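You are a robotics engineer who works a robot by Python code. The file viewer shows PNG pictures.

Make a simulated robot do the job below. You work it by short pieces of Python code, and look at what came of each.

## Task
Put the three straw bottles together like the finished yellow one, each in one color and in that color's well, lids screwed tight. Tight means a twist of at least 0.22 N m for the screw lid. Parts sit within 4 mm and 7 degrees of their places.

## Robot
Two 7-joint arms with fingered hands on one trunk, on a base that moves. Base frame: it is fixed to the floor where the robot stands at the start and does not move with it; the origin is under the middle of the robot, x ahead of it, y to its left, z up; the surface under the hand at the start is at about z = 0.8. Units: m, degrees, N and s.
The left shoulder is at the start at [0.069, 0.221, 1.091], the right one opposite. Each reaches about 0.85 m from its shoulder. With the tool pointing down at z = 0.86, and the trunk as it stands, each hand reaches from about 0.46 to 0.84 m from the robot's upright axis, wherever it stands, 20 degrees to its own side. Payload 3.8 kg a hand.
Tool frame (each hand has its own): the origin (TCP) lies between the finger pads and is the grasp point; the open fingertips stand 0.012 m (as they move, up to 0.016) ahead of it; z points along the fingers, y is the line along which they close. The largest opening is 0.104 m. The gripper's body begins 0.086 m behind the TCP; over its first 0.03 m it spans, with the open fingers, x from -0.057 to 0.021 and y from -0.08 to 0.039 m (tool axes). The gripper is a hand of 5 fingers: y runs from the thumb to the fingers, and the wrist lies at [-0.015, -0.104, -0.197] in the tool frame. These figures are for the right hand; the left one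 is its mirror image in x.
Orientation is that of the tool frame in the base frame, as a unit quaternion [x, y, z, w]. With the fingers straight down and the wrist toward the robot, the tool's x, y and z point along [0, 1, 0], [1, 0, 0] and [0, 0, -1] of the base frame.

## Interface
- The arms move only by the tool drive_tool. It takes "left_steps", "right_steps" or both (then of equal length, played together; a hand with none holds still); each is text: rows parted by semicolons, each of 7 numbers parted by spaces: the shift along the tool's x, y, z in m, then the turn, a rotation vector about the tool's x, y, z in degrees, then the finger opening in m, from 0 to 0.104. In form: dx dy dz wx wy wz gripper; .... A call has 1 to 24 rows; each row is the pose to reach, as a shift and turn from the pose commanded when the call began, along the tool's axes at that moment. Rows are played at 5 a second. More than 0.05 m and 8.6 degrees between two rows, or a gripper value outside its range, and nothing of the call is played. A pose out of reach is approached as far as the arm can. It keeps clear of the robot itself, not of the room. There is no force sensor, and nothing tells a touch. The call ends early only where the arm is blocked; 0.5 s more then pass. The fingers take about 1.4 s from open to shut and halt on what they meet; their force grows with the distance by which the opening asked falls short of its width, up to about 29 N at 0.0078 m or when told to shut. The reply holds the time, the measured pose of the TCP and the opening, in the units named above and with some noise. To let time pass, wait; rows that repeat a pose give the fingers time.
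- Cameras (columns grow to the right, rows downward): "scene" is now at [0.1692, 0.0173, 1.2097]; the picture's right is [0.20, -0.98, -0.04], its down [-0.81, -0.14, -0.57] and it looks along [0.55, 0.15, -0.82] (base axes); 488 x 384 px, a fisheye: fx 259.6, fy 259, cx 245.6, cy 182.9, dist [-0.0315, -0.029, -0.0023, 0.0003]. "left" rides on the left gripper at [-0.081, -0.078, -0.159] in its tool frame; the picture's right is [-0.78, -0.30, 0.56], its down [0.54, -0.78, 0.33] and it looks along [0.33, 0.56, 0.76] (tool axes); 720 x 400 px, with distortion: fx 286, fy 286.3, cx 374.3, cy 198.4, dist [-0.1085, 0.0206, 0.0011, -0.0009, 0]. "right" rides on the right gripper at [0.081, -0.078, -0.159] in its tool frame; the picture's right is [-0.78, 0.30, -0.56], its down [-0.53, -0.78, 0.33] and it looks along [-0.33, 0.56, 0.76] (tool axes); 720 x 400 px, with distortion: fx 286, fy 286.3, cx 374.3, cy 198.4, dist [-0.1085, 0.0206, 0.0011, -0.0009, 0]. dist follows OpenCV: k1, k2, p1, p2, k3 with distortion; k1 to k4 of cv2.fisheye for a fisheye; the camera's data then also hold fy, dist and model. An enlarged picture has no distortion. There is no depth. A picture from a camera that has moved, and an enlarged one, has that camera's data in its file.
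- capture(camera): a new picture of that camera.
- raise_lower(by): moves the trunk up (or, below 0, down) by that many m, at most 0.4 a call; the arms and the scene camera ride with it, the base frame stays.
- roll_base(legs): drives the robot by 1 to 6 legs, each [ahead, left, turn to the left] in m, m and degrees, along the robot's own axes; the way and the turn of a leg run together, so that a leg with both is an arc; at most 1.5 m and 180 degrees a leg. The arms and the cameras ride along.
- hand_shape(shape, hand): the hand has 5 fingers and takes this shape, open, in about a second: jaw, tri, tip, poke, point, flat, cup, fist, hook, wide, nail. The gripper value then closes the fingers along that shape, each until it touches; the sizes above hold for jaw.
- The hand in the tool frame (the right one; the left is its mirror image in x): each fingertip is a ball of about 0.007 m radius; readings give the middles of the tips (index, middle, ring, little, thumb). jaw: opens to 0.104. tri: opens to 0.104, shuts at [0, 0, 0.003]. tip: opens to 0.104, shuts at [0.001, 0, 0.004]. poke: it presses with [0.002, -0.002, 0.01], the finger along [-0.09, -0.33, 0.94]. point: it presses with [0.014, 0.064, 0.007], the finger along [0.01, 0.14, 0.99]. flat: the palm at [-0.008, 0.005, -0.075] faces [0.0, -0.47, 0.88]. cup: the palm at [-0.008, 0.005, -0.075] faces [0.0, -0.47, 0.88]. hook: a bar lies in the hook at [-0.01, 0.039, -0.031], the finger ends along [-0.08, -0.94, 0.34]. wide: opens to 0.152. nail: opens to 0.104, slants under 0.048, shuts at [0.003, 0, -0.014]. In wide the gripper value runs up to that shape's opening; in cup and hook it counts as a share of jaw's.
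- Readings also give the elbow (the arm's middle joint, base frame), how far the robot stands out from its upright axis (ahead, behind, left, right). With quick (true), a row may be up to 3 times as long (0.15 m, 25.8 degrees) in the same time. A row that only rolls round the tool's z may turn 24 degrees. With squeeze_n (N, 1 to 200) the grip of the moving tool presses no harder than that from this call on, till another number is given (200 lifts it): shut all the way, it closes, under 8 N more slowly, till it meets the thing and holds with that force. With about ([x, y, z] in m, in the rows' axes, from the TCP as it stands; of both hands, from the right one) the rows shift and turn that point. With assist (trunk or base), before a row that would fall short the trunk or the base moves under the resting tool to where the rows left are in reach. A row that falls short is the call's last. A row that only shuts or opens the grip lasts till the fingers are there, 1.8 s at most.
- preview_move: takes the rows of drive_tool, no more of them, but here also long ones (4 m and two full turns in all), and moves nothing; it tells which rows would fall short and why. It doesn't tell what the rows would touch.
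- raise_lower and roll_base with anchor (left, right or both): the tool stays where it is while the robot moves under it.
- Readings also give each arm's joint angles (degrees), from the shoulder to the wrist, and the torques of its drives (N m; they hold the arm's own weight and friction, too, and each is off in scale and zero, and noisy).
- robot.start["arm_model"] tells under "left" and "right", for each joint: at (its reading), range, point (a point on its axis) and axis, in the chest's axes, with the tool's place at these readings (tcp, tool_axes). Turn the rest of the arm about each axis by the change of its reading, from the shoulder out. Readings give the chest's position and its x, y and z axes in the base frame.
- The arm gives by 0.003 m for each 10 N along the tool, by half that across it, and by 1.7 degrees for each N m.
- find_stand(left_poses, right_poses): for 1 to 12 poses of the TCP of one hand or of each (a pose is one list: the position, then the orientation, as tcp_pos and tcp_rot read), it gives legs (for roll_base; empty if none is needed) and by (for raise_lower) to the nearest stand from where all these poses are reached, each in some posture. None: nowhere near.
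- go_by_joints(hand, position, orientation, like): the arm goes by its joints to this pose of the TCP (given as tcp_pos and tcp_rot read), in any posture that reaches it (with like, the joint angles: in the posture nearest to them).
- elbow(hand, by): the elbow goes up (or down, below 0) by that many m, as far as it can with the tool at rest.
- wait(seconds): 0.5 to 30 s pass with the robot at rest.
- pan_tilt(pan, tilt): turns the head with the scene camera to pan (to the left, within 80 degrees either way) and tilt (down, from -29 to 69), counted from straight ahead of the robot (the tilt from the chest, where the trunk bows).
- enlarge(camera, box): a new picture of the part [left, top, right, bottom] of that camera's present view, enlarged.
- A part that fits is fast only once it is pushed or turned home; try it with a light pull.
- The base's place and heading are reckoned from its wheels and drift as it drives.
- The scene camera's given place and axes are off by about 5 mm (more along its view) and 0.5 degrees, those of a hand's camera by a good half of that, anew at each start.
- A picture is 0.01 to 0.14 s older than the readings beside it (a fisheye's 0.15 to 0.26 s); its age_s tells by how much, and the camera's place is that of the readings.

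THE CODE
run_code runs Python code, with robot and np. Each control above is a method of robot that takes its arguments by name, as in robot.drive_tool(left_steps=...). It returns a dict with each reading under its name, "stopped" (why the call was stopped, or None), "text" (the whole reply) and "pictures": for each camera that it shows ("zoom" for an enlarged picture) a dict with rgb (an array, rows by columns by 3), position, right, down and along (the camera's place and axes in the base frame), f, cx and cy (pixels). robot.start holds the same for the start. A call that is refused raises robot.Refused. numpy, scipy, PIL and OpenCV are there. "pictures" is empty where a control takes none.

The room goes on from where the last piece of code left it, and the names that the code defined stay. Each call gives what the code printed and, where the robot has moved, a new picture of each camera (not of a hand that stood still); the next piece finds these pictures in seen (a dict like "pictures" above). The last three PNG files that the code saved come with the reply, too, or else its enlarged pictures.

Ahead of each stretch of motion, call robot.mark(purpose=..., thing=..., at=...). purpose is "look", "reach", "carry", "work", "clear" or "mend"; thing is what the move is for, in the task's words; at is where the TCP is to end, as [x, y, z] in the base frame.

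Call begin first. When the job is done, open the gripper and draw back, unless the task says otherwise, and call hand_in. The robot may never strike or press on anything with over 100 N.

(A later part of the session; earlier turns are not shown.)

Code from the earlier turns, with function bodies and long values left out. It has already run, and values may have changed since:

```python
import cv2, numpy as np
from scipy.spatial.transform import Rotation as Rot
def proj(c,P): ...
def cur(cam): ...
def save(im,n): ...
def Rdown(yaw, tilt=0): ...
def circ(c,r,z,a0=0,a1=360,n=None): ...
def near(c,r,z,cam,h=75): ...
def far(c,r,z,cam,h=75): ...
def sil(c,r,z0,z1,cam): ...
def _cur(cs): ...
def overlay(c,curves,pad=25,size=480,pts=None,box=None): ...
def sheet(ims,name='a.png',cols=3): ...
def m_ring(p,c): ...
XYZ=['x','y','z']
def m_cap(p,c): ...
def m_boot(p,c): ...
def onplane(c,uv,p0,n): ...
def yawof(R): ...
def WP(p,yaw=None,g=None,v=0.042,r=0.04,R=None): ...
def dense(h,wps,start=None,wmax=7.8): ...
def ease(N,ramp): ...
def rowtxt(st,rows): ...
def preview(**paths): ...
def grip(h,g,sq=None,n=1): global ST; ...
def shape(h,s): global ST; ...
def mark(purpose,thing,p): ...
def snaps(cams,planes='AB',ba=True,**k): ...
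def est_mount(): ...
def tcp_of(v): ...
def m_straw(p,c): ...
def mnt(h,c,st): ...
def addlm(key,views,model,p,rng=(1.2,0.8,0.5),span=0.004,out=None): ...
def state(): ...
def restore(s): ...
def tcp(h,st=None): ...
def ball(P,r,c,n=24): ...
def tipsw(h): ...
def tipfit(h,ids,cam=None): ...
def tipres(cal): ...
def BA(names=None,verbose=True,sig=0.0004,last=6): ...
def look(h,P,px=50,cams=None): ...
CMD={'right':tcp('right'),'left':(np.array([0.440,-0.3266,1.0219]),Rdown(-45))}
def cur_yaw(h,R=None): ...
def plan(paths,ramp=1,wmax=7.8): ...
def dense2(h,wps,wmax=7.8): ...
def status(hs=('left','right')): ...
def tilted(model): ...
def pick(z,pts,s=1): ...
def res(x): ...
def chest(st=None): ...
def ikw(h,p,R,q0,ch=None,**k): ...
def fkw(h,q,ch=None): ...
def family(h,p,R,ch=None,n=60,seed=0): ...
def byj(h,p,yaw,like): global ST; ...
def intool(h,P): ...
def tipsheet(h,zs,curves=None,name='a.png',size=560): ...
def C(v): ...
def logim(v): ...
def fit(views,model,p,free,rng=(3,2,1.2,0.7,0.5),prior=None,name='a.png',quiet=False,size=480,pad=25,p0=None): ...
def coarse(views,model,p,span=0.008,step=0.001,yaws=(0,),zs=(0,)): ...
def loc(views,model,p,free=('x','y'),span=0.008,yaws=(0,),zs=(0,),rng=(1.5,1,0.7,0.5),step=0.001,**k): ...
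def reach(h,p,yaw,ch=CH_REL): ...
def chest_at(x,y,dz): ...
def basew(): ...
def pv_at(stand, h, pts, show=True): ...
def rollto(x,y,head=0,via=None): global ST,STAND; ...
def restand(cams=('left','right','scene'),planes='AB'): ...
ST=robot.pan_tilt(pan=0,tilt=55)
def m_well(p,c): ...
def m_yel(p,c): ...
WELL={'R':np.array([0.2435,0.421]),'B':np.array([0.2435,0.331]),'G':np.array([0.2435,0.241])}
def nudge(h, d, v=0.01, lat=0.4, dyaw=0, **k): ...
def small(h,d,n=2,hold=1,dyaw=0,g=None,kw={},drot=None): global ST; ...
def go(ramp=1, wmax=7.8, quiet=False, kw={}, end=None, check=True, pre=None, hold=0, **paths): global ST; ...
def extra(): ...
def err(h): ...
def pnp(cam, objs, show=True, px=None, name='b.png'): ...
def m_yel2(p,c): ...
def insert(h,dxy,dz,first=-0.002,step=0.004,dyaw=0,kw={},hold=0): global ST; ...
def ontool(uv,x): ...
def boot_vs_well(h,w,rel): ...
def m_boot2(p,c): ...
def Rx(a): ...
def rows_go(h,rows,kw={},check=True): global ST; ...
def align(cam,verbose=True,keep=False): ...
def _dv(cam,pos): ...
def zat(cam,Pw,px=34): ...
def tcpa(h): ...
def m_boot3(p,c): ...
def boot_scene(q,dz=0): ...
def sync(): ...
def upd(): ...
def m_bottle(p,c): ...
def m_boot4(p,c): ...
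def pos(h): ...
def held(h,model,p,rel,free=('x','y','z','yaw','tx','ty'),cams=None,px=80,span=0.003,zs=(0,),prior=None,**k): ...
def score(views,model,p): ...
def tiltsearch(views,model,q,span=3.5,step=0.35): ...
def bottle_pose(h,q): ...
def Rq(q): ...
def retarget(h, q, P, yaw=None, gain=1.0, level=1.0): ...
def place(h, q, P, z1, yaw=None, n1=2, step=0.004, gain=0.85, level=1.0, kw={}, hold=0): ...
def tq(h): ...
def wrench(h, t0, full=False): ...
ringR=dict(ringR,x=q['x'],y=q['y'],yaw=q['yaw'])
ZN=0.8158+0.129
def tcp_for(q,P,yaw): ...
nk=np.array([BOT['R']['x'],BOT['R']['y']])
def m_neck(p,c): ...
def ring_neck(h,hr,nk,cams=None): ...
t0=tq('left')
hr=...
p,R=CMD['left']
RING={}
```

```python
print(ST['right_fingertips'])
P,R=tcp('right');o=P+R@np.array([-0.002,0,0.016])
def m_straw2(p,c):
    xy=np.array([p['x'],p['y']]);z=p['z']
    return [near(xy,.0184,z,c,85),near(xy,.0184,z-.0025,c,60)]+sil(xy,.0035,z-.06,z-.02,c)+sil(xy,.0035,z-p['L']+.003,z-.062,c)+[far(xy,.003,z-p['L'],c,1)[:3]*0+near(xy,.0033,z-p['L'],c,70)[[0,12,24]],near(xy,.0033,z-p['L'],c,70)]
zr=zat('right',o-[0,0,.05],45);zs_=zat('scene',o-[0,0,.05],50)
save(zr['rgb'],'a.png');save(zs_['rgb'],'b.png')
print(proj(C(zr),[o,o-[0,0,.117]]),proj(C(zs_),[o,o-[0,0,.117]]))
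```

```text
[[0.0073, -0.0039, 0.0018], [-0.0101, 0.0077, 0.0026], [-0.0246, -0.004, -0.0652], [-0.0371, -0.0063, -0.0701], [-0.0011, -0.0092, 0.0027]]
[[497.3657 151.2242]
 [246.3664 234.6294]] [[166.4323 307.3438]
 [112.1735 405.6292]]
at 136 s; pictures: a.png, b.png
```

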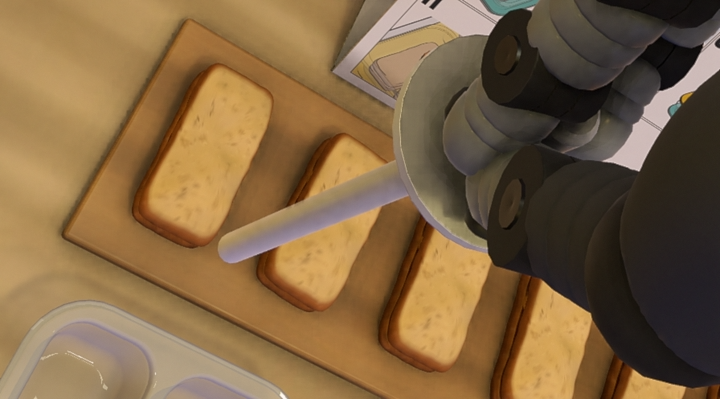

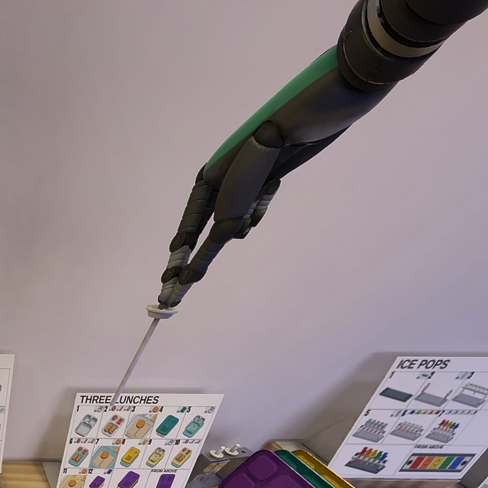

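```python
def m_straw2(p,c):
    xy=np.array([p['x'],p['y']]);z=p['z'];T=np.array([*xy,z-p['L']])
    d=T-c['position'];d/=np.linalg.norm(d);a=np.array([0,0,-1.]);a=a-d*(a@d);a/=np.linalg.norm(a);b=np.cross(d,a);t=np.radians(np.linspace(-70,70,12))
    return [near(xy,.0184,z,c,85),near(xy,.0184,z-.0025,c,60)]+sil(xy,.0035,z-.075,z-.04,c)+sil(xy,.0035,z-p['L']+.003,z-.078,c)+[T+.0035*(np.cos(t)[:,None]*a+np.sin(t)[:,None]*b)]
def straw_pose(h,q,cams,free=('x','y','z','tx','ty'),tspan=4,name='a.png',px=50):
    o=np.array([q['x'],q['y'],q['z']]);m=o-Rq(q)@np.array([0,0,.05]);vv=[zat(c,m,px if c!='scene' else 40) for c in cams];M=tilted(m_straw2)
    md=tilted(lambda p,c:m_straw2(p,c)[:2])
    q=coarse(vv,md,q,span=.003,step=.0005);q=tiltsearch(vv,M,q,tspan,.25)
    q=fit(vv,M,q,list(free),rng=(1.5,1,.7,.5),size=600,prior=dict(z=.001),name=name)
    P,R=tcpa(h);q['rel']=R.T@(np.array([q['x'],q['y'],q['z']])-P);q['ax']=R.T@Rq(q)[:,2];print('rel',q['rel'],'axis',q['ax'],'tip',np.array([q['x'],q['y'],q['z']])-Rq(q)[:,2]*.1175);return q
hs=straw_pose('right',dict(x=o[0],y=o[1],z=o[2],L=.114,tx=0,ty=-2),('right','scene'),free=('x','y','z','tx','ty','L'))
def held_R(ax,yaw):
    # tool orientation at this yaw that makes the held axis (tool frame) vertical
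    R=Rdown(yaw);a=R@ax;v=np.cross(a,[0,0,1.]);return Rot.from_rotvec(v/np.linalg.norm(v)*np.arcsin(np.linalg.norm(v))).as_matrix()@R
nk=np.array([.2428,.4197])
for yaw in(20,35,50):
    Rh=held_R(hs['ax'],yaw);tp=np.array([*nk,ZN+.0025])-Rh@hs['rel']
    preview(right=[WP([0.33,0.25,1.17],yaw*.6,r=0.08),WP(tp+[0,0,0.15],yaw,R=Rh,r=0.02),WP(tp,yaw,R=Rh),WP(tp+[0,0,0.05],yaw,R=Rh)])
```

```text
{'x': 0.3881, 'y': 0.0447, 'z': 1.3267, 'tx': -0.5002, 'ty': 2.1857, 'L': 0.1124} n 174 med mm 0.12
rel [-0.0009  0.0019  0.0156] axis [ 0.0068  0.0354 -0.9993] tip [0.3837 0.0437 1.2093]
right 17 rows
every row is in reach
right fingertips at the last pose, as now bent (base frame): [[0.234, 0.432, 1.01], [0.251, 0.42, 1.01], [0.243, 0.4, 1.077], [0.245, 0.388, 1.082], [0.232, 0.422, 1.009]]
right 17 rows
every row is in reach
right fingertips at the last pose, as now bent (base frame): [[0.233, 0.429, 1.01], [0.252, 0.422, 1.01], [0.249, 0.401, 1.077], [0.255, 0.39, 1.082], [0.233, 0.42, 1.009]]
right 17 rows
every row is in reach
right fingertips at the last pose, as now bent (base frame): [[0.232, 0.427, 1.01], [0.253, 0.425, 1.01], [0.256, 0.404, 1.077], [0.264, 0.395, 1.082], [0.235, 0.418, 1.009]]
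at 136 s; pictures: scene, a.png
```

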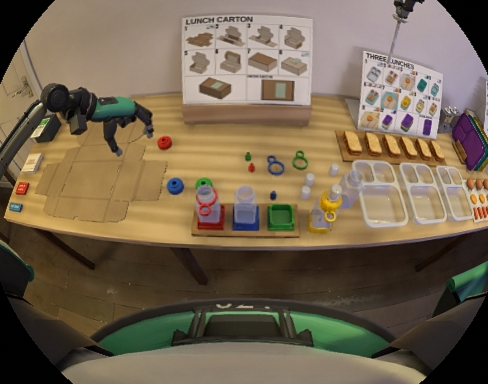

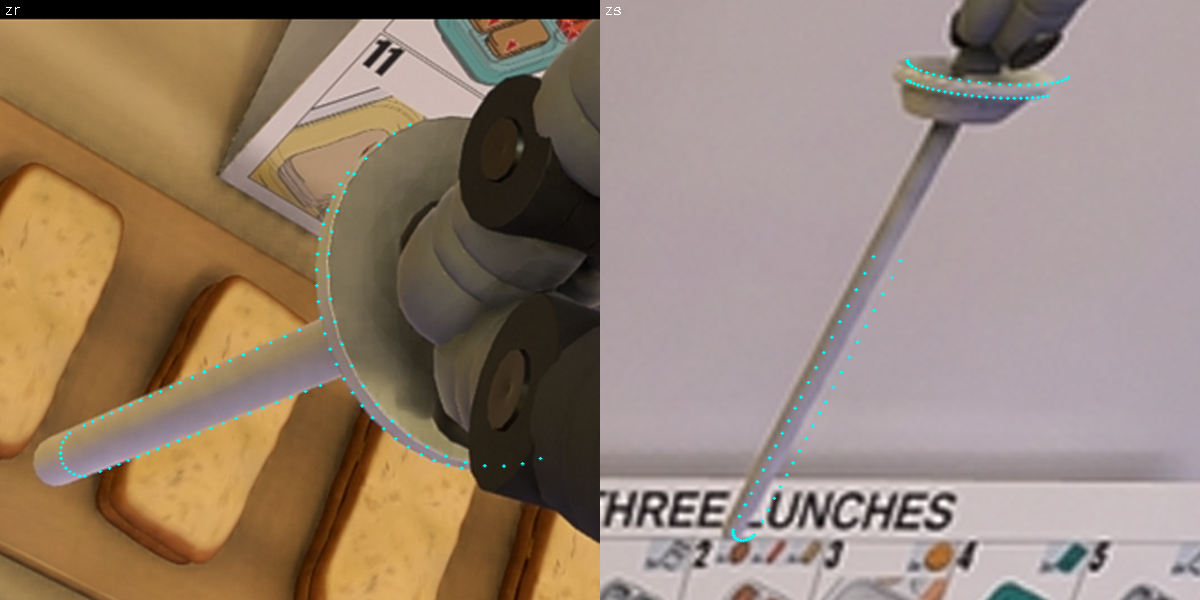

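```python
import inspect
status()
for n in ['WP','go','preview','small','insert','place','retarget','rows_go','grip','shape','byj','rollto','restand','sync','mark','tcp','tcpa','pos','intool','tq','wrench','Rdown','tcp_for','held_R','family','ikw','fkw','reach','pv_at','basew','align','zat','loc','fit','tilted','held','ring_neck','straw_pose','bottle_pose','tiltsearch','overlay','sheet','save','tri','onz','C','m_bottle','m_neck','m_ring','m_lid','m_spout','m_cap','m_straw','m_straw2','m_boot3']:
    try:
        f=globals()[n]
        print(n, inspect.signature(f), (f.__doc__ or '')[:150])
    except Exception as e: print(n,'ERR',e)
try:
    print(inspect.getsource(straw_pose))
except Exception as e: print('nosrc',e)
print(hs)
```

```text
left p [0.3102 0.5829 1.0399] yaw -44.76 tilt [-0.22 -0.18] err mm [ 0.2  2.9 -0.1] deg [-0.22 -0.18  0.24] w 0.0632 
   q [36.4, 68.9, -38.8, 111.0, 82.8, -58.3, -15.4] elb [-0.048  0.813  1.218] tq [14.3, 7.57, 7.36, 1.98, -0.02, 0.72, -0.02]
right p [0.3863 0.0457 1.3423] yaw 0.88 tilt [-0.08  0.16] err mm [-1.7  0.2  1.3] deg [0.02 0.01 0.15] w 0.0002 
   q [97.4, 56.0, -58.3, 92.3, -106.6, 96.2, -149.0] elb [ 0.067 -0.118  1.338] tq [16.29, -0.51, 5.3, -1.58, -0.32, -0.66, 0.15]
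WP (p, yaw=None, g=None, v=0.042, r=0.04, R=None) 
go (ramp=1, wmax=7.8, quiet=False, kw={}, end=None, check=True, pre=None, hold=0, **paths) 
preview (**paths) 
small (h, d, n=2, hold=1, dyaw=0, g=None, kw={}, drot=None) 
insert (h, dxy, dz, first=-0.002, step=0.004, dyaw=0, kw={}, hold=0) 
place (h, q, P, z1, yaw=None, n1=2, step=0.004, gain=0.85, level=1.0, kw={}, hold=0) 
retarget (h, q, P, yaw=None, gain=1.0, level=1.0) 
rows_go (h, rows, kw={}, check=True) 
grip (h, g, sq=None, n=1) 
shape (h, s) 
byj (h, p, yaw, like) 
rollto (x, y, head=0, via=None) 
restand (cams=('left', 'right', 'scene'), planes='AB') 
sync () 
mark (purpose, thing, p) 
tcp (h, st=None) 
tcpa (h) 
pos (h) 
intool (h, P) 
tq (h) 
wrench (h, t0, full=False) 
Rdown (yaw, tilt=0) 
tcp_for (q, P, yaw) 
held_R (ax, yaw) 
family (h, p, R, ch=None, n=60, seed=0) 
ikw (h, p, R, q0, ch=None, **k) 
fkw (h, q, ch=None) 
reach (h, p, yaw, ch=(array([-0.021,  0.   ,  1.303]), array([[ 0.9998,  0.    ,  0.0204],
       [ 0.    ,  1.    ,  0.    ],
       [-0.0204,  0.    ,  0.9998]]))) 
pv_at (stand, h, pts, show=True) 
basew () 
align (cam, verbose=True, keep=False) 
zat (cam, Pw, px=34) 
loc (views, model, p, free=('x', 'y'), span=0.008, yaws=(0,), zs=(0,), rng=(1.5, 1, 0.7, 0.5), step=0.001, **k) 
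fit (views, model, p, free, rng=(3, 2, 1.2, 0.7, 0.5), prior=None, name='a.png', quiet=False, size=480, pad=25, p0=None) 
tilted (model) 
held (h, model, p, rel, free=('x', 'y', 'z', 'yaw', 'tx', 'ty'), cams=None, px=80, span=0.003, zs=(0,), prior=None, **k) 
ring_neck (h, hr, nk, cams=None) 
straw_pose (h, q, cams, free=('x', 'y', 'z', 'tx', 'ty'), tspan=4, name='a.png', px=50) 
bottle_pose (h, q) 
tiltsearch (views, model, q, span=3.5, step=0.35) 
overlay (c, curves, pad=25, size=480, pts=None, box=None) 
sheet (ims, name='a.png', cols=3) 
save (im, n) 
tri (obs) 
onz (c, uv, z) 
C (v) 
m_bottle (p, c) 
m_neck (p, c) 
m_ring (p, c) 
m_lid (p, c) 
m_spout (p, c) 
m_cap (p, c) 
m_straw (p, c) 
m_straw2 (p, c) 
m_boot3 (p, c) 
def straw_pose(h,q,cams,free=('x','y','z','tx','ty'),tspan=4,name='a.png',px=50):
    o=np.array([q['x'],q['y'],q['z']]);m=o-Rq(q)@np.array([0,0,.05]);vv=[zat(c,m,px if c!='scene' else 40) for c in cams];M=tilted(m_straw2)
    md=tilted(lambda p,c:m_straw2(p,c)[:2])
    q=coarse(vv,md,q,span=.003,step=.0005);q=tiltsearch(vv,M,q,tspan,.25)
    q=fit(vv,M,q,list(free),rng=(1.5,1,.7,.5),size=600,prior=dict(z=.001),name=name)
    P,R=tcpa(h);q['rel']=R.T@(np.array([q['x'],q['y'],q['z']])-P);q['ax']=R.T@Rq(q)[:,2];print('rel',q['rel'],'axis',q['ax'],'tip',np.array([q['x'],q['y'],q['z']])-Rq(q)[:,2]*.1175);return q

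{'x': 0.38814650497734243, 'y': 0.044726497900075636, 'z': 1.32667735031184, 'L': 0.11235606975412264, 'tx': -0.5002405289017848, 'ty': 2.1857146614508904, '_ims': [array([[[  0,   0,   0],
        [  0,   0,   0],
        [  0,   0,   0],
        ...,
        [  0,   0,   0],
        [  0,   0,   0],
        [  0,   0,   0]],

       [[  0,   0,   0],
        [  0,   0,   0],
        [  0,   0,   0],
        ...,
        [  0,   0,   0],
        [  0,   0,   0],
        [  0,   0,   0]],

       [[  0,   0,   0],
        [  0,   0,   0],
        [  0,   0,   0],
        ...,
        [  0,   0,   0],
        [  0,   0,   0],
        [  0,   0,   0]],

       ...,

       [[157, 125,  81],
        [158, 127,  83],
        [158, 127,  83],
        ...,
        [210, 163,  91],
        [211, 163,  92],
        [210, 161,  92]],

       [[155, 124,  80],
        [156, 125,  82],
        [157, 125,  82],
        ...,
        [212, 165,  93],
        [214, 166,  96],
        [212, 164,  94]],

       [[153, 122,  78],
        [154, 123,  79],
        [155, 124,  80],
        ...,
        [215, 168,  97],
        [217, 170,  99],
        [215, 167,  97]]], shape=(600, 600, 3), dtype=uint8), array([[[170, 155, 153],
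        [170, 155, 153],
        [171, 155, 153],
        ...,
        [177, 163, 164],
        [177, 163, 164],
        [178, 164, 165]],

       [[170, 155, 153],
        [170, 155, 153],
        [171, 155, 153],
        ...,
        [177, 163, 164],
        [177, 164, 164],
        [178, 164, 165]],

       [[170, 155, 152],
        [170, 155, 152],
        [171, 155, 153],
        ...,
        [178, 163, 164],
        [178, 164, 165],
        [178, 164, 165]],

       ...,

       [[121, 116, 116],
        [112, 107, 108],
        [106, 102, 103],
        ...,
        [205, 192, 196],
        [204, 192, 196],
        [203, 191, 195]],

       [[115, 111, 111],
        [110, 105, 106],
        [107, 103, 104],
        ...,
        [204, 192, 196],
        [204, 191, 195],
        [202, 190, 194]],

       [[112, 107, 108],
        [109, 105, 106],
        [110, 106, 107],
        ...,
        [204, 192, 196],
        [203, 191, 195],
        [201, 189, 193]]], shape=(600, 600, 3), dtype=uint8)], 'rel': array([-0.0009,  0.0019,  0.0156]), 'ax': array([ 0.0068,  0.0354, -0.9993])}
at 136 s; pictures: none, as the robot has not moved
```

```python
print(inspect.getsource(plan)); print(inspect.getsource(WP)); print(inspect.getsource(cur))
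for c in ('scene','left','right'):
    im=robot.capture(camera=c)['pictures'][c]['rgb']
    save(cv2.resize(im,None,fx=2,fy=2,interpolation=cv2.INTER_CUBIC),c+'.png')
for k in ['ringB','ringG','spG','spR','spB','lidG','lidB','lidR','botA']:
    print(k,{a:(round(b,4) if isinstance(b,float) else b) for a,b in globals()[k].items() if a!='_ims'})
```

```text
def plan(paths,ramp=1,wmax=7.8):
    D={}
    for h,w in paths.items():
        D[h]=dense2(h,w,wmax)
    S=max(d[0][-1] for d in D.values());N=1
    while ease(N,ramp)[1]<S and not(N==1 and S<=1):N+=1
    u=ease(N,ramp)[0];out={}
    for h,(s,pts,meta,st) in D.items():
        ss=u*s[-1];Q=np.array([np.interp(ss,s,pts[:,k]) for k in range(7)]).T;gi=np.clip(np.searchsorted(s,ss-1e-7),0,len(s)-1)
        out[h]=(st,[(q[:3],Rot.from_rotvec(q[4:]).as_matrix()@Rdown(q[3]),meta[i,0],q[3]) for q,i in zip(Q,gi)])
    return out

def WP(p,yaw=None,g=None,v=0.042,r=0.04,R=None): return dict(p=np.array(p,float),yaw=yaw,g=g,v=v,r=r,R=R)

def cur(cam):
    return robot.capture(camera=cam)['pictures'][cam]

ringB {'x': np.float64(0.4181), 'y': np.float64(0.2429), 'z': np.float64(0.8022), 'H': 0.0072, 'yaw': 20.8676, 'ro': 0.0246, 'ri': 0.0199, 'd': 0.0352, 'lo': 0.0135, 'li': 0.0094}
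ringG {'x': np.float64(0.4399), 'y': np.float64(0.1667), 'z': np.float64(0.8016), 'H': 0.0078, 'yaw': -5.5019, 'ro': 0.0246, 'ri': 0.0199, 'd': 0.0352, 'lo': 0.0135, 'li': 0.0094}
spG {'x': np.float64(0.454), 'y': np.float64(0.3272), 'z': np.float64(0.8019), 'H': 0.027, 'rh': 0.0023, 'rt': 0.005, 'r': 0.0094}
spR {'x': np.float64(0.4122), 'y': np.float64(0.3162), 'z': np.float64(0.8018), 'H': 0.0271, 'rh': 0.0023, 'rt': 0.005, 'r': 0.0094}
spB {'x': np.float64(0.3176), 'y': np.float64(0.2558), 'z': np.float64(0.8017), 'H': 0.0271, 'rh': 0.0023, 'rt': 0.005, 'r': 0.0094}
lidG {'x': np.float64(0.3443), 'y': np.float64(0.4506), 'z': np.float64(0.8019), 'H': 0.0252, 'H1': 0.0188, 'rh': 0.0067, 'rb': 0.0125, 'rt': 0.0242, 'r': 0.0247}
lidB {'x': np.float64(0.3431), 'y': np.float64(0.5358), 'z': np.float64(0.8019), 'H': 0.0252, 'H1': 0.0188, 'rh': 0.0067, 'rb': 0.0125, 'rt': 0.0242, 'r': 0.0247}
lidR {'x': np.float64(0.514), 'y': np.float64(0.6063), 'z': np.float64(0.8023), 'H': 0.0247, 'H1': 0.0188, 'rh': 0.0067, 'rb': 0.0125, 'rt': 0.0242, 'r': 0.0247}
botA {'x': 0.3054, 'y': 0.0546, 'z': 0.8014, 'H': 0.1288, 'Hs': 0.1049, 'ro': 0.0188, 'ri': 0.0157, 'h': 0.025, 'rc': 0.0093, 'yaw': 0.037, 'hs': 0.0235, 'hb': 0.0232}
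at 136 s; pictures: scene.png, left.png, right.png
```

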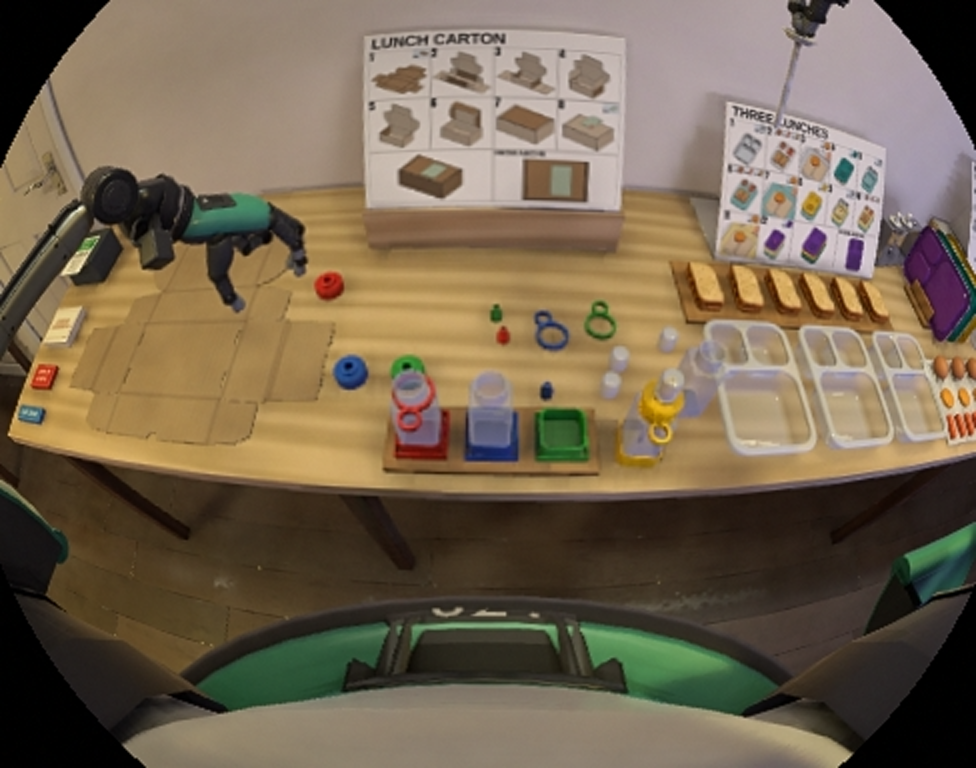

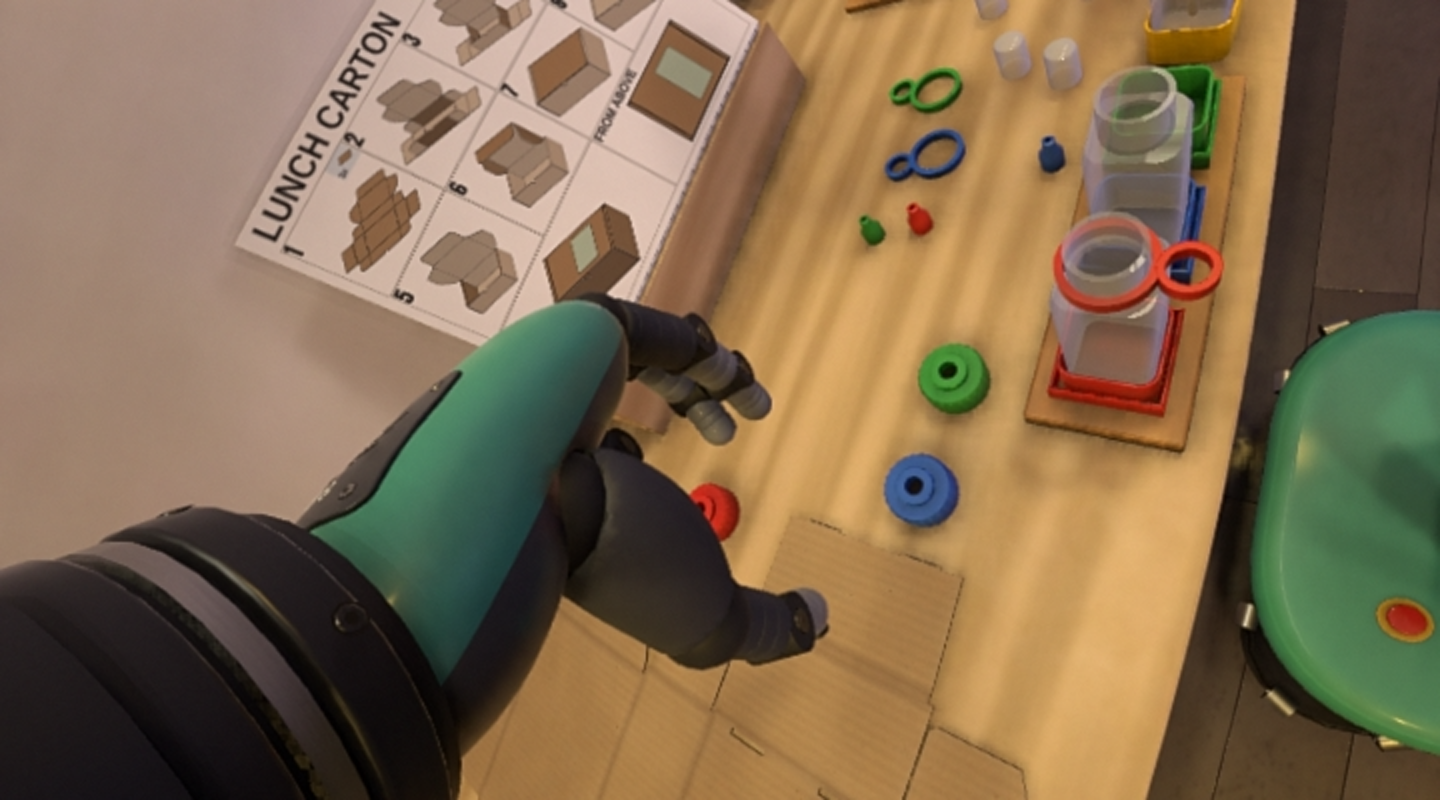

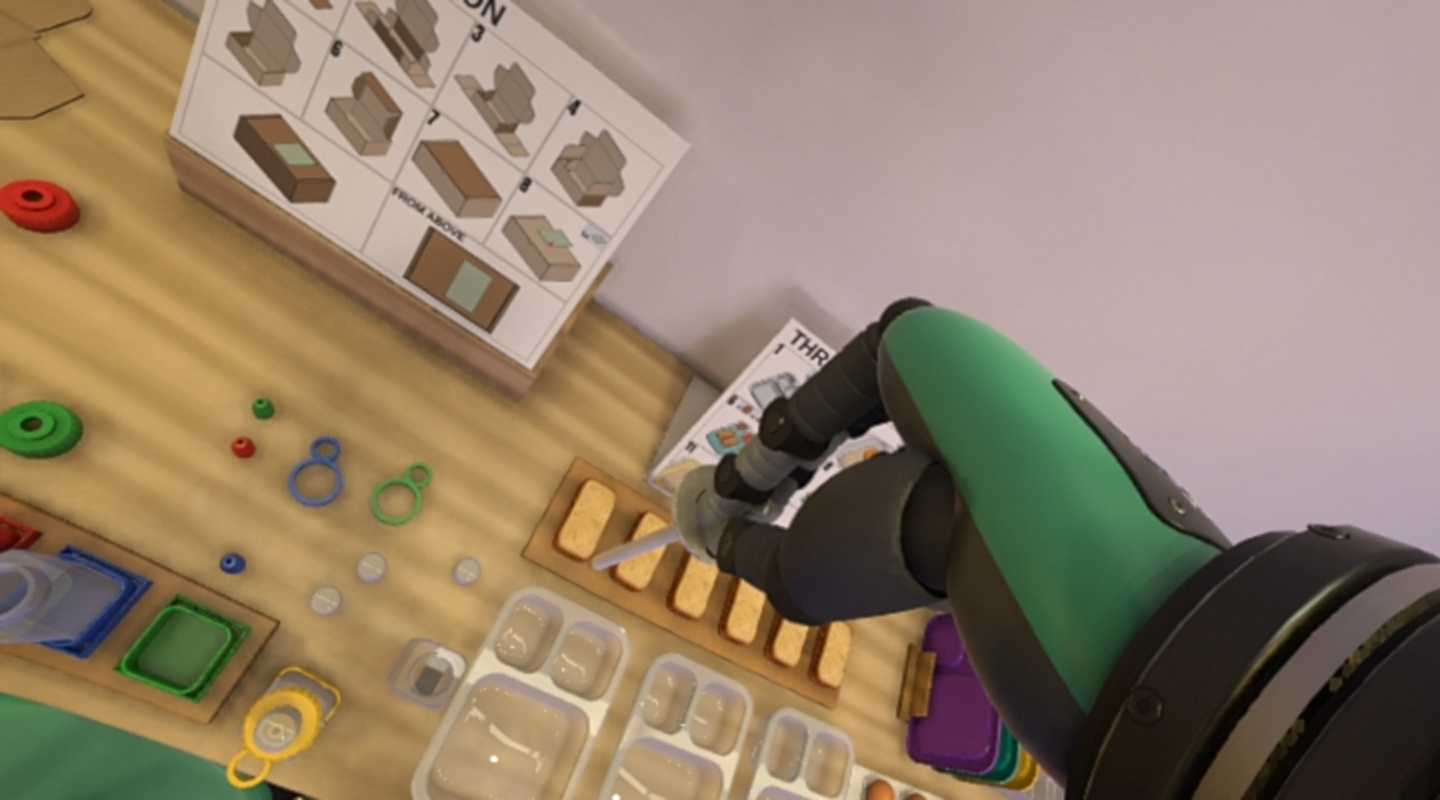

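```python
nk=(0.2428,0.4197);yaw=45
Rh=held_R(hs['ax'],yaw);tp=np.array([*nk,ZN+.0025])-Rh@hs['rel'];print(tp)
mark('carry','straw for the red bottle',tp)
go(right=[WP([0.33,0.25,1.19],yaw*.6,r=.08),WP(tp+[0,0,.165],yaw,R=Rh,r=.02),WP(tp+[0,0,.135],yaw,R=Rh,v=.025)])
for c in ('right','left','scene'):align(c)
P,R=tcpa('right');o=P+R@hs['rel'];a=R@hs['ax']
q=dict(x=o[0],y=o[1],z=o[2],L=0.116,tx=-np.degrees(a[1]),ty=np.degrees(a[0]))
q=straw_pose('right',q,('right','left','scene'),free=('x','y','z','tx','ty','L'))
```

```text
[0.2405 0.4186 0.9628]
  NOTE ['right turn: [360.0, -30.0]']
t 139.4 13 rows
right p [0.2384 0.4163 1.0943] yaw 45.38 tilt [ 1.83 -0.93] err mm [-2.  -2.3 -3.5] deg [0.11 0.21 0.38] w 0.0002 
   q [74.8, 27.6, -78.4, 119.1, -128.2, 72.4, -132.8] elb [0.148 0.002 1.234] tq [15.25, 0.32, 6.08, 0.37, -0.46, -0.75, 0.18]
align right mm [1.08 0.75 1.31] deg [-0.081  0.068  0.056] nA 23 {'ringB': 0.2, 'ringG': 0.1, 'spR': 0.0, 'spB': 0.2, 'lidG': 0.3, 'lidB': 0.2, 'lidR': 0.2}
align left mm [-1.55 -1.21  0.93] deg [ 0.056 -0.049  0.03 ] nA 73 {'ringB': 0.3, 'ringG': 0.2, 'spG': 0.1, 'spR': 0.2, 'spB': 0.1, 'lidG': 0.1, 'lidB': 0.1}
align scene mm [ 0.48 -0.85  2.37] deg [0.018 0.018 0.007] nA 28 {'ringB': 0.1, 'ringG': 0.0, 'spG': 0.0, 'spR': 0.1, 'spB': 0.1, 'lidG': 0.2, 'lidB': 0.2, 'lidR': 0.3, 'yel2': 0.3}
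{'x': 0.2421, 'y': 0.4169, 'z': 1.079, 'tx': 2.3914, 'ty': 1.6191, 'L': 0.1152} n 194 med mm 0.10
rel [-0.0003  0.0022  0.0148] axis [-0.0393  0.0242 -0.9989] tip [0.2387 0.4218 0.9616]
at 139 s; pictures: scene, right, a.png
```

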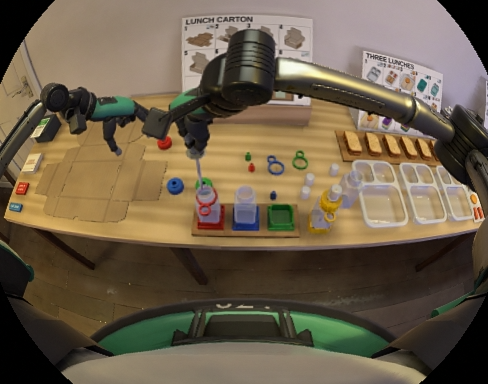

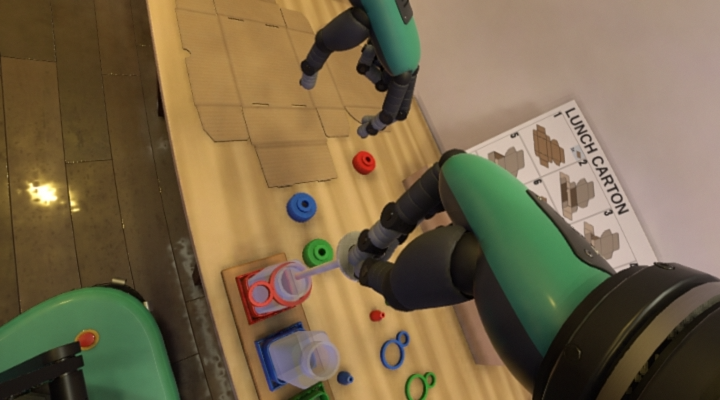

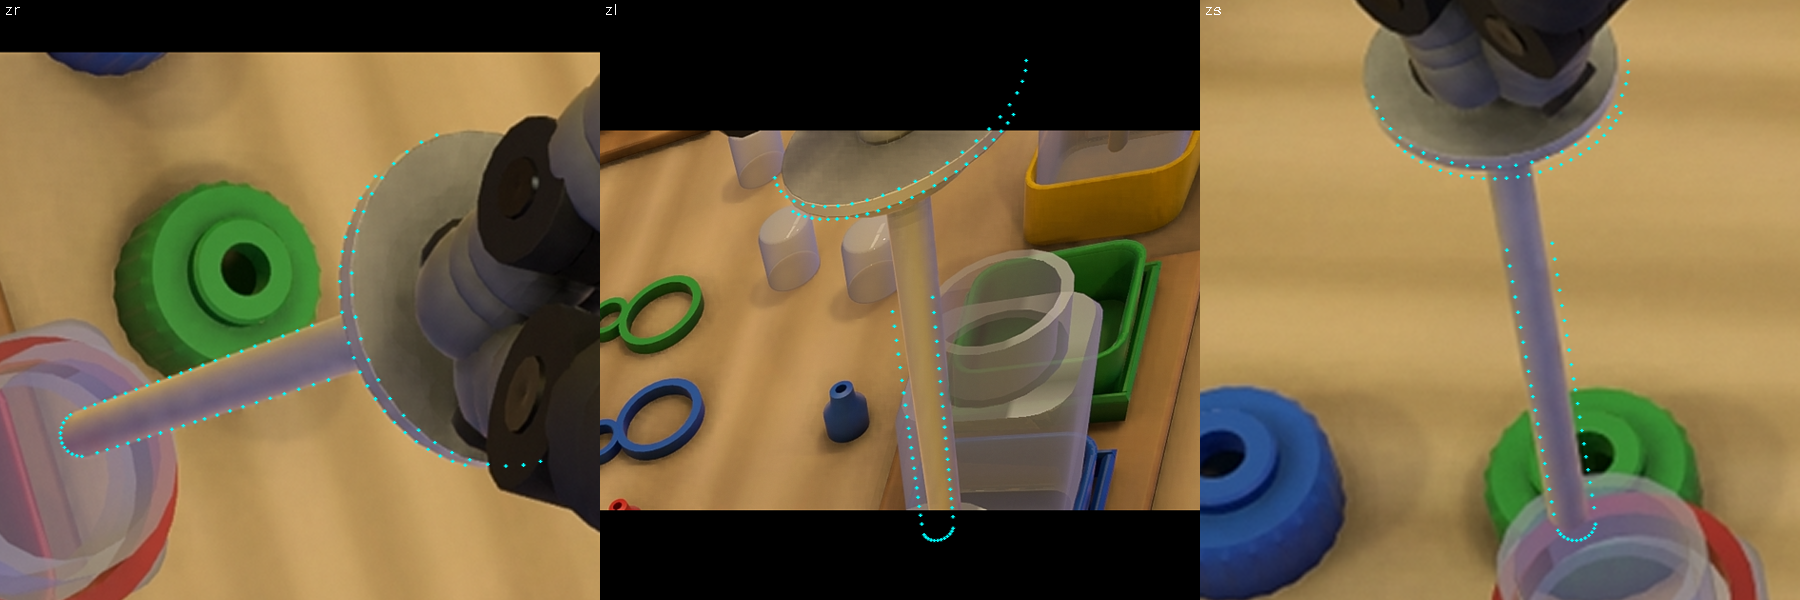

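```python
qs=dict(q)
p1,R1=retarget('right',qs,[*nk,ZN+0.021],gain=0.5,level=0.8)
print(p1)
go(right=[WP(p1,yaw,R=R1,v=.022)])
for c in ('right','left','scene'):align(c)
P,R=tcpa('right');o=P+R@qs['rel'];a=R@qs['ax']
q=dict(x=o[0],y=o[1],z=o[2],L=0.115,tx=-np.degrees(a[1]),ty=np.degrees(a[0]))
print(q)
def m_disc(p,c):
    xy=np.array([p['x'],p['y']]);z=p['z']
    return [near(xy,.0184,z,c,85),near(xy,.0184,z-.0025,c,60)]
vv=[zat(c,[*nk,ZN+.01],px) for c,px in(('right',60),('left',45),('scene',24))]
ims=[]
for v in vv:
    n_=loc([v],m_neck,dict(x=nk[0],y=nk[1],z=ZN),span=.002,step=.0005,name=None,quiet=True,rng=(.8,.5))
    d_=loc([v],tilted(m_disc),q,['x','y'],span=.002,step=.0005,rng=(.8,.5),name=None,quiet=True)
    print(v['name'],'neck %.4f %.4f disc %.4f %.4f  d mm %.1f %.1f'%(n_['x'],n_['y'],d_['x'],d_['y'],(d_['x']-n_['x'])*1e3,(d_['y']-n_['y'])*1e3))
    ims.append(overlay(C(v),m_neck(n_,C(v))+tilted(m_disc)(d_,C(v)),size=620))
sheet(ims)
```

```text
[0.2404 0.4206 0.9845]
  NOTE ['right turn: [320.0, -30.0]']
t 141.3 7 rows
right p [0.2404 0.4196 0.9839] yaw 45.42 tilt [-0.39 -2.41] err mm [-0.1 -1.  -0.7] deg [-0.2   0.05  0.38] w 0.0002 
   q [66.6, 26.1, -88.8, 113.4, -143.6, 63.9, -130.7] elb [0.133 0.008 1.192] tq [15.75, -0.25, 5.31, 1.57, -0.36, -0.49, 0.12]
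align right mm [1.23 0.53 1.28] deg [0.055 0.042 0.058] nA 47 {'ringB': 0.1, 'ringG': 0.2, 'spR': 0.0, 'lidG': 1.1, 'lidB': 0.3, 'lidR': 0.1}
align left mm [-1.51 -1.23  0.98] deg [ 0.054 -0.055  0.022] nA 73 {'ringB': 0.3, 'ringG': 0.1, 'spG': 0.1, 'spR': 0.1, 'spB': 0.2, 'lidG': 0.1, 'lidB': 0.0}
align scene mm [ 0.65 -1.24  2.07] deg [-0.013  0.036  0.055] nA 81 {'ringB': 0.1, 'ringG': 0.1, 'spG': 6.2, 'spB': 0.2, 'lidR': 0.2, 'yel2': 0.2}
{'x': np.float64(0.24455887642195484), 'y': np.float64(0.42030294083149744), 'z': np.float64(0.9688900687275537), 'L': 0.115, 'tx': np.float64(0.2760685390035902), 'ty': np.float64(0.12575830966095874)}
zr neck 0.2428 0.4206 disc 0.2453 0.4222  d mm 2.6 1.6
zl neck 0.2419 0.4206 disc 0.2435 0.4221  d mm 1.5 1.4
zs neck 0.2428 0.4216 disc 0.2464 0.4230  d mm 3.5 1.4
at 141 s; pictures: scene, right, a.png
```

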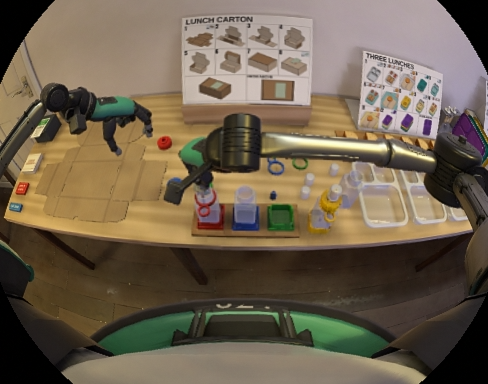

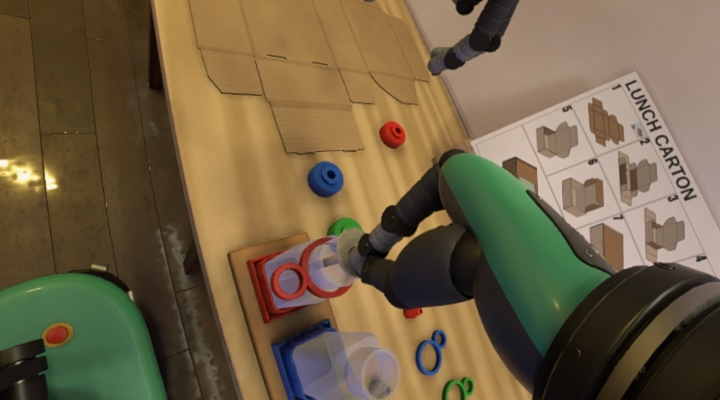

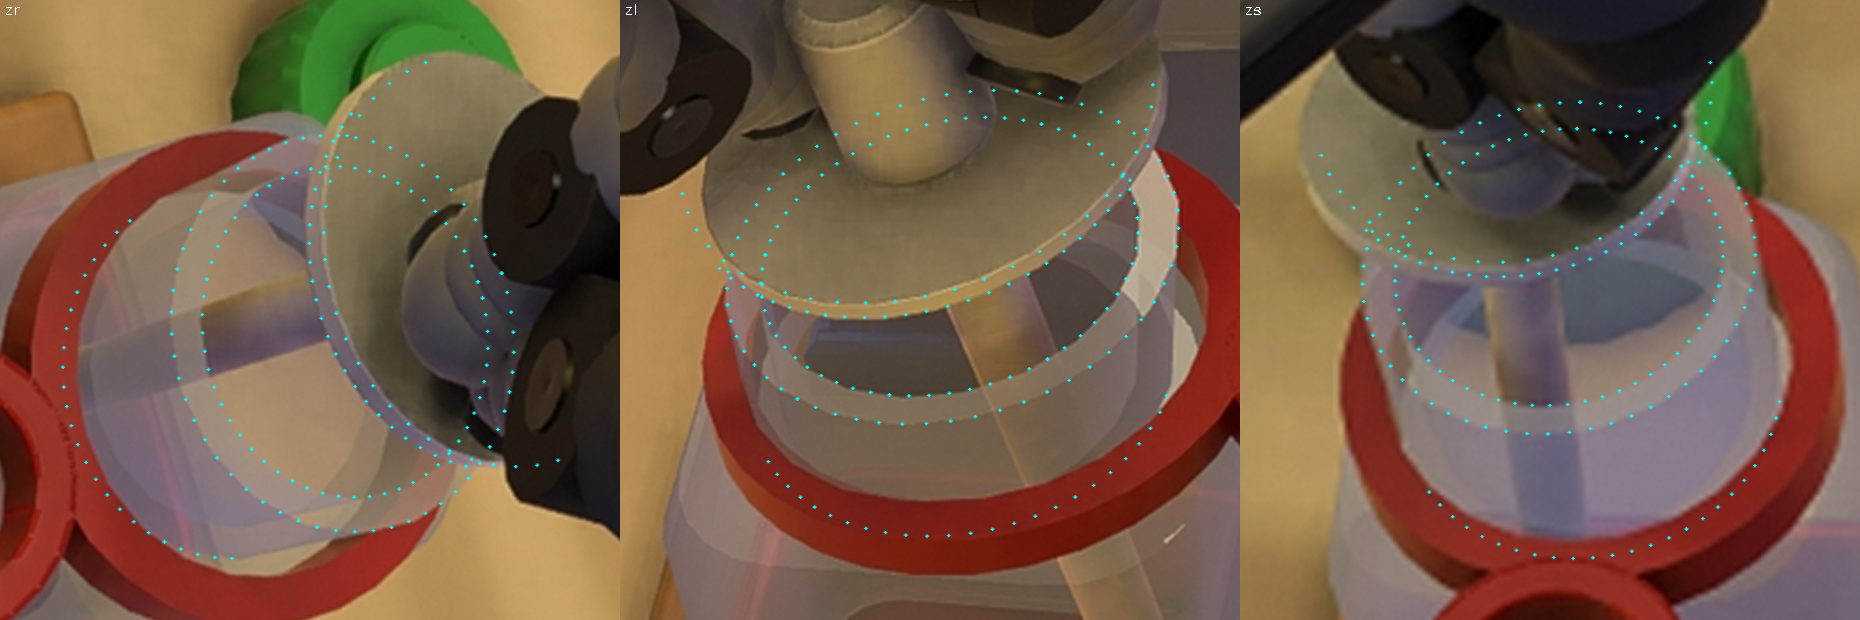

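```python
insert('right',(-0.0018,-0.0012),-0.0205,first=-0.004,step=0.005)
for c in ('right','left','scene'):align(c,verbose=False)
P,R=tcpa('right');o=P+R@qs['rel'];a=R@qs['ax']
q=dict(x=o[0],y=o[1],z=o[2],L=0.115,tx=-np.degrees(a[1]),ty=np.degrees(a[0]));print(q)
vv=[zat(c,[*nk,ZN+.003],px) for c,px in(('right',60),('left',45),('scene',24))]
d_=loc(vv,tilted(m_disc),q,['x','y','z'],span=.002,step=.0005,rng=(.8,.5),size=620,pad=70)
```

```text
NOTE ['right turn: [350.0, -30.0]']
t 142.8 read [0.2383 0.4193 0.9642]
right p [0.2389 0.4196 0.9637] yaw 45.39 tilt [-0.39 -2.49] err mm [ 0.3  0.1 -0.3] deg [-0.21 -0.03  0.35] w 0.0002 
   q [64.9, 26.0, -90.3, 112.2, -146.1, 62.2, -130.1] elb [0.133 0.01  1.182] tq [14.94, -0.2, 5.51, 1.52, -0.5, -0.63, 0.13]
{'x': np.float64(0.24301582748687184), 'y': np.float64(0.4202638478648682), 'z': np.float64(0.9496874421338038), 'L': 0.115, 'tx': np.float64(0.23556168525182164), 'ty': np.float64(0.059556604918541964)}
{'x': 0.244, 'y': 0.4221, 'z': 0.9497} n 102 med mm 0.14
at 143 s; pictures: scene, right, a.png
```

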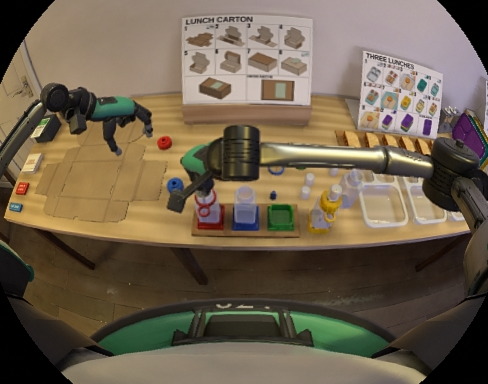

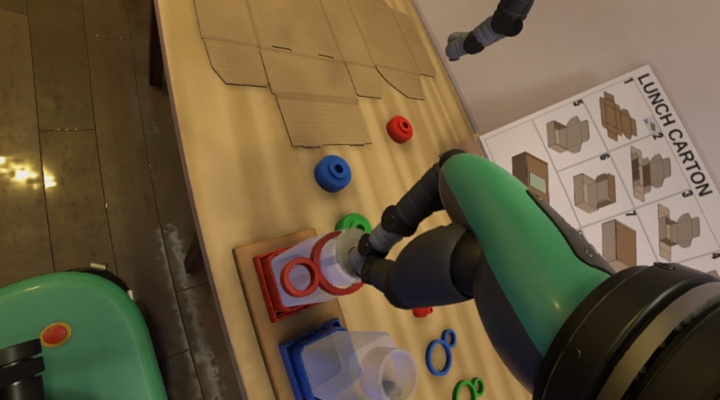

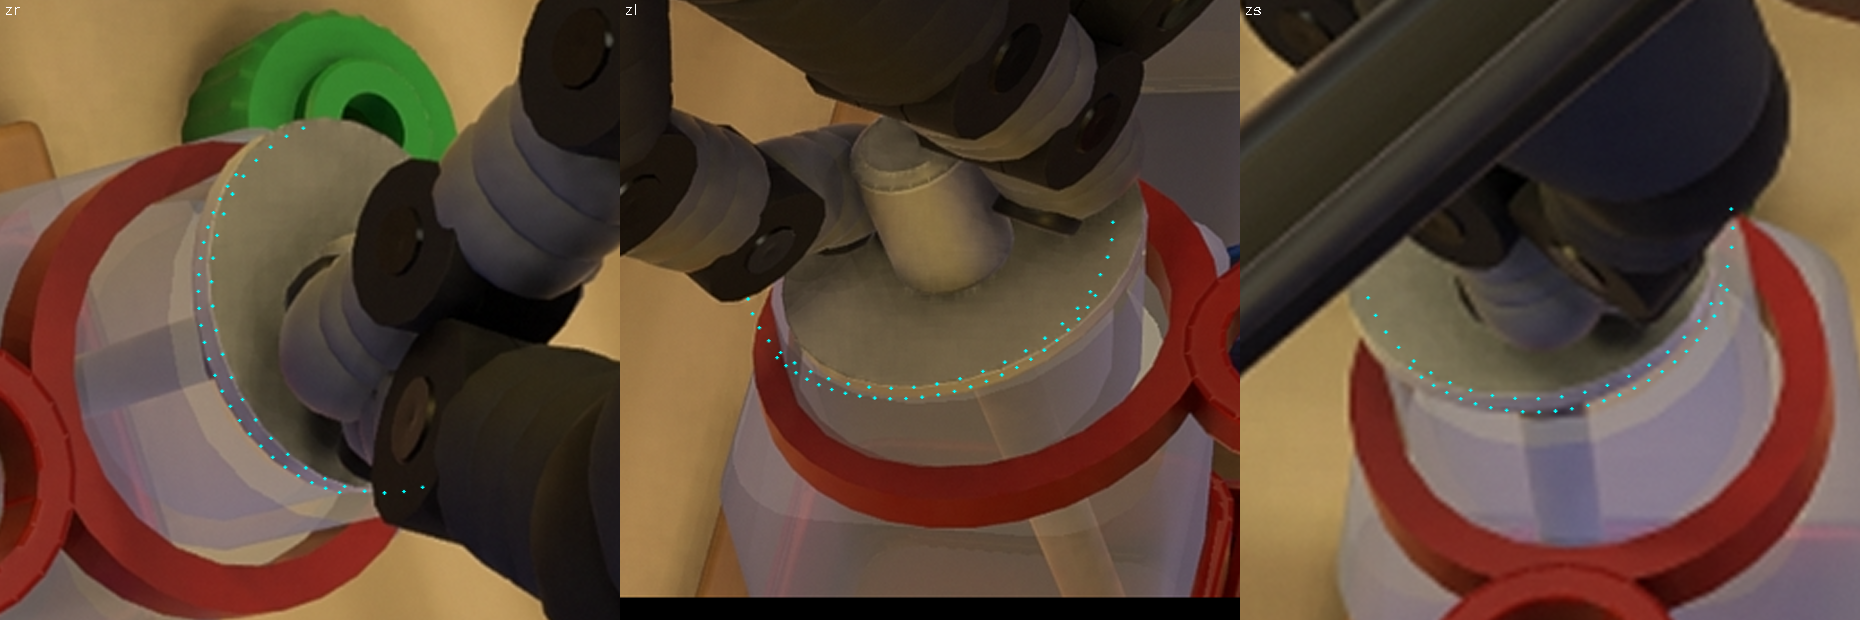

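```python
def m_straw3(p,c):
    xy=np.array([p['x'],p['y']]);z=p['z']
    out=[near(xy,p.get('rd',.0184),z,c,100),near(xy,p.get('rd',.0184),z-.0025,c,60)]+sil(xy,.0035,z-.045,z-.025,c)
    if c['name']=='zl':out+=sil(xy,.006,z+.002,z+.016,c)+[near(xy,.006,z,c,70)]
    return out
q2=dict(q,x=0.2425,y=0.4225,rd=.0184)
q2=coarse(vv,tilted(m_straw3),q2,span=.002,step=.0005,zs=(-.001,0,.001,.002))
q2=tiltsearch(vv,tilted(m_straw3),q2,4,.5)
d_=fit(vv,tilted(m_straw3),q2,['x','y','z','tx','ty'],rng=(1.5,1,.8,.5),size=620,pad=30)
```

```text
{'x': 0.2414, 'y': 0.4233, 'z': 0.9522, 'tx': 0.708, 'ty': 4.5204} n 204 med mm 0.11
at 143 s; pictures: a.png
```

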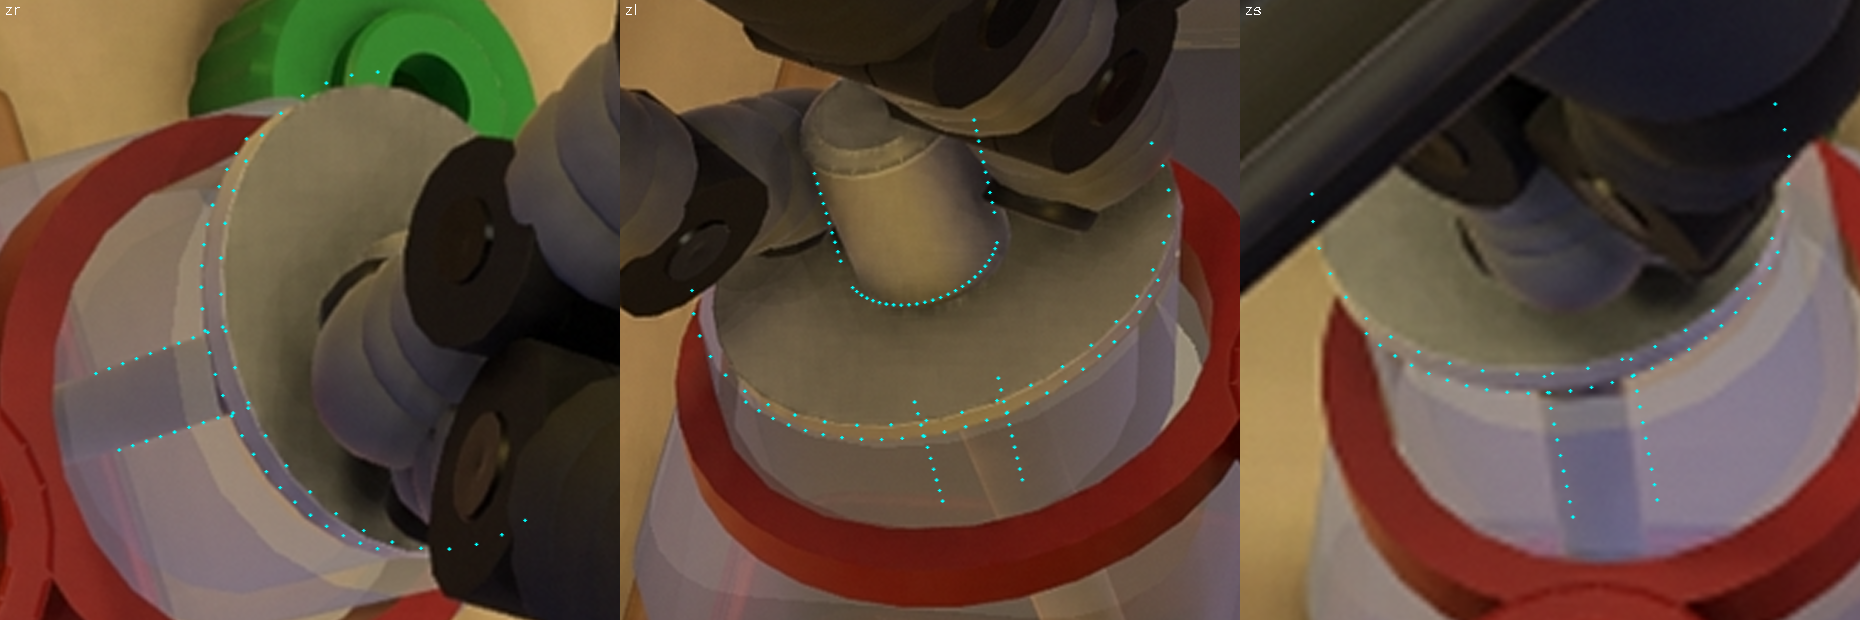

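```python
vw=[zat(c,[*nk,ZN-.05],px) for c,px in(('right',75),('left',75),('scene',30))]
def m_straw4(p,c):
    xy=np.array([p['x'],p['y']]);z=p['z']
    return [near(xy,.0184,z,c,100)]+sil(xy,.0035,z-.112,z-.025,c)
sheet([overlay(C(v),tilted(m_straw4)(dict(d_,tx=0,ty=0),C(v)),size=660,pad=30) for v in vw])
```

```text
at 143 s; pictures: a.png
```

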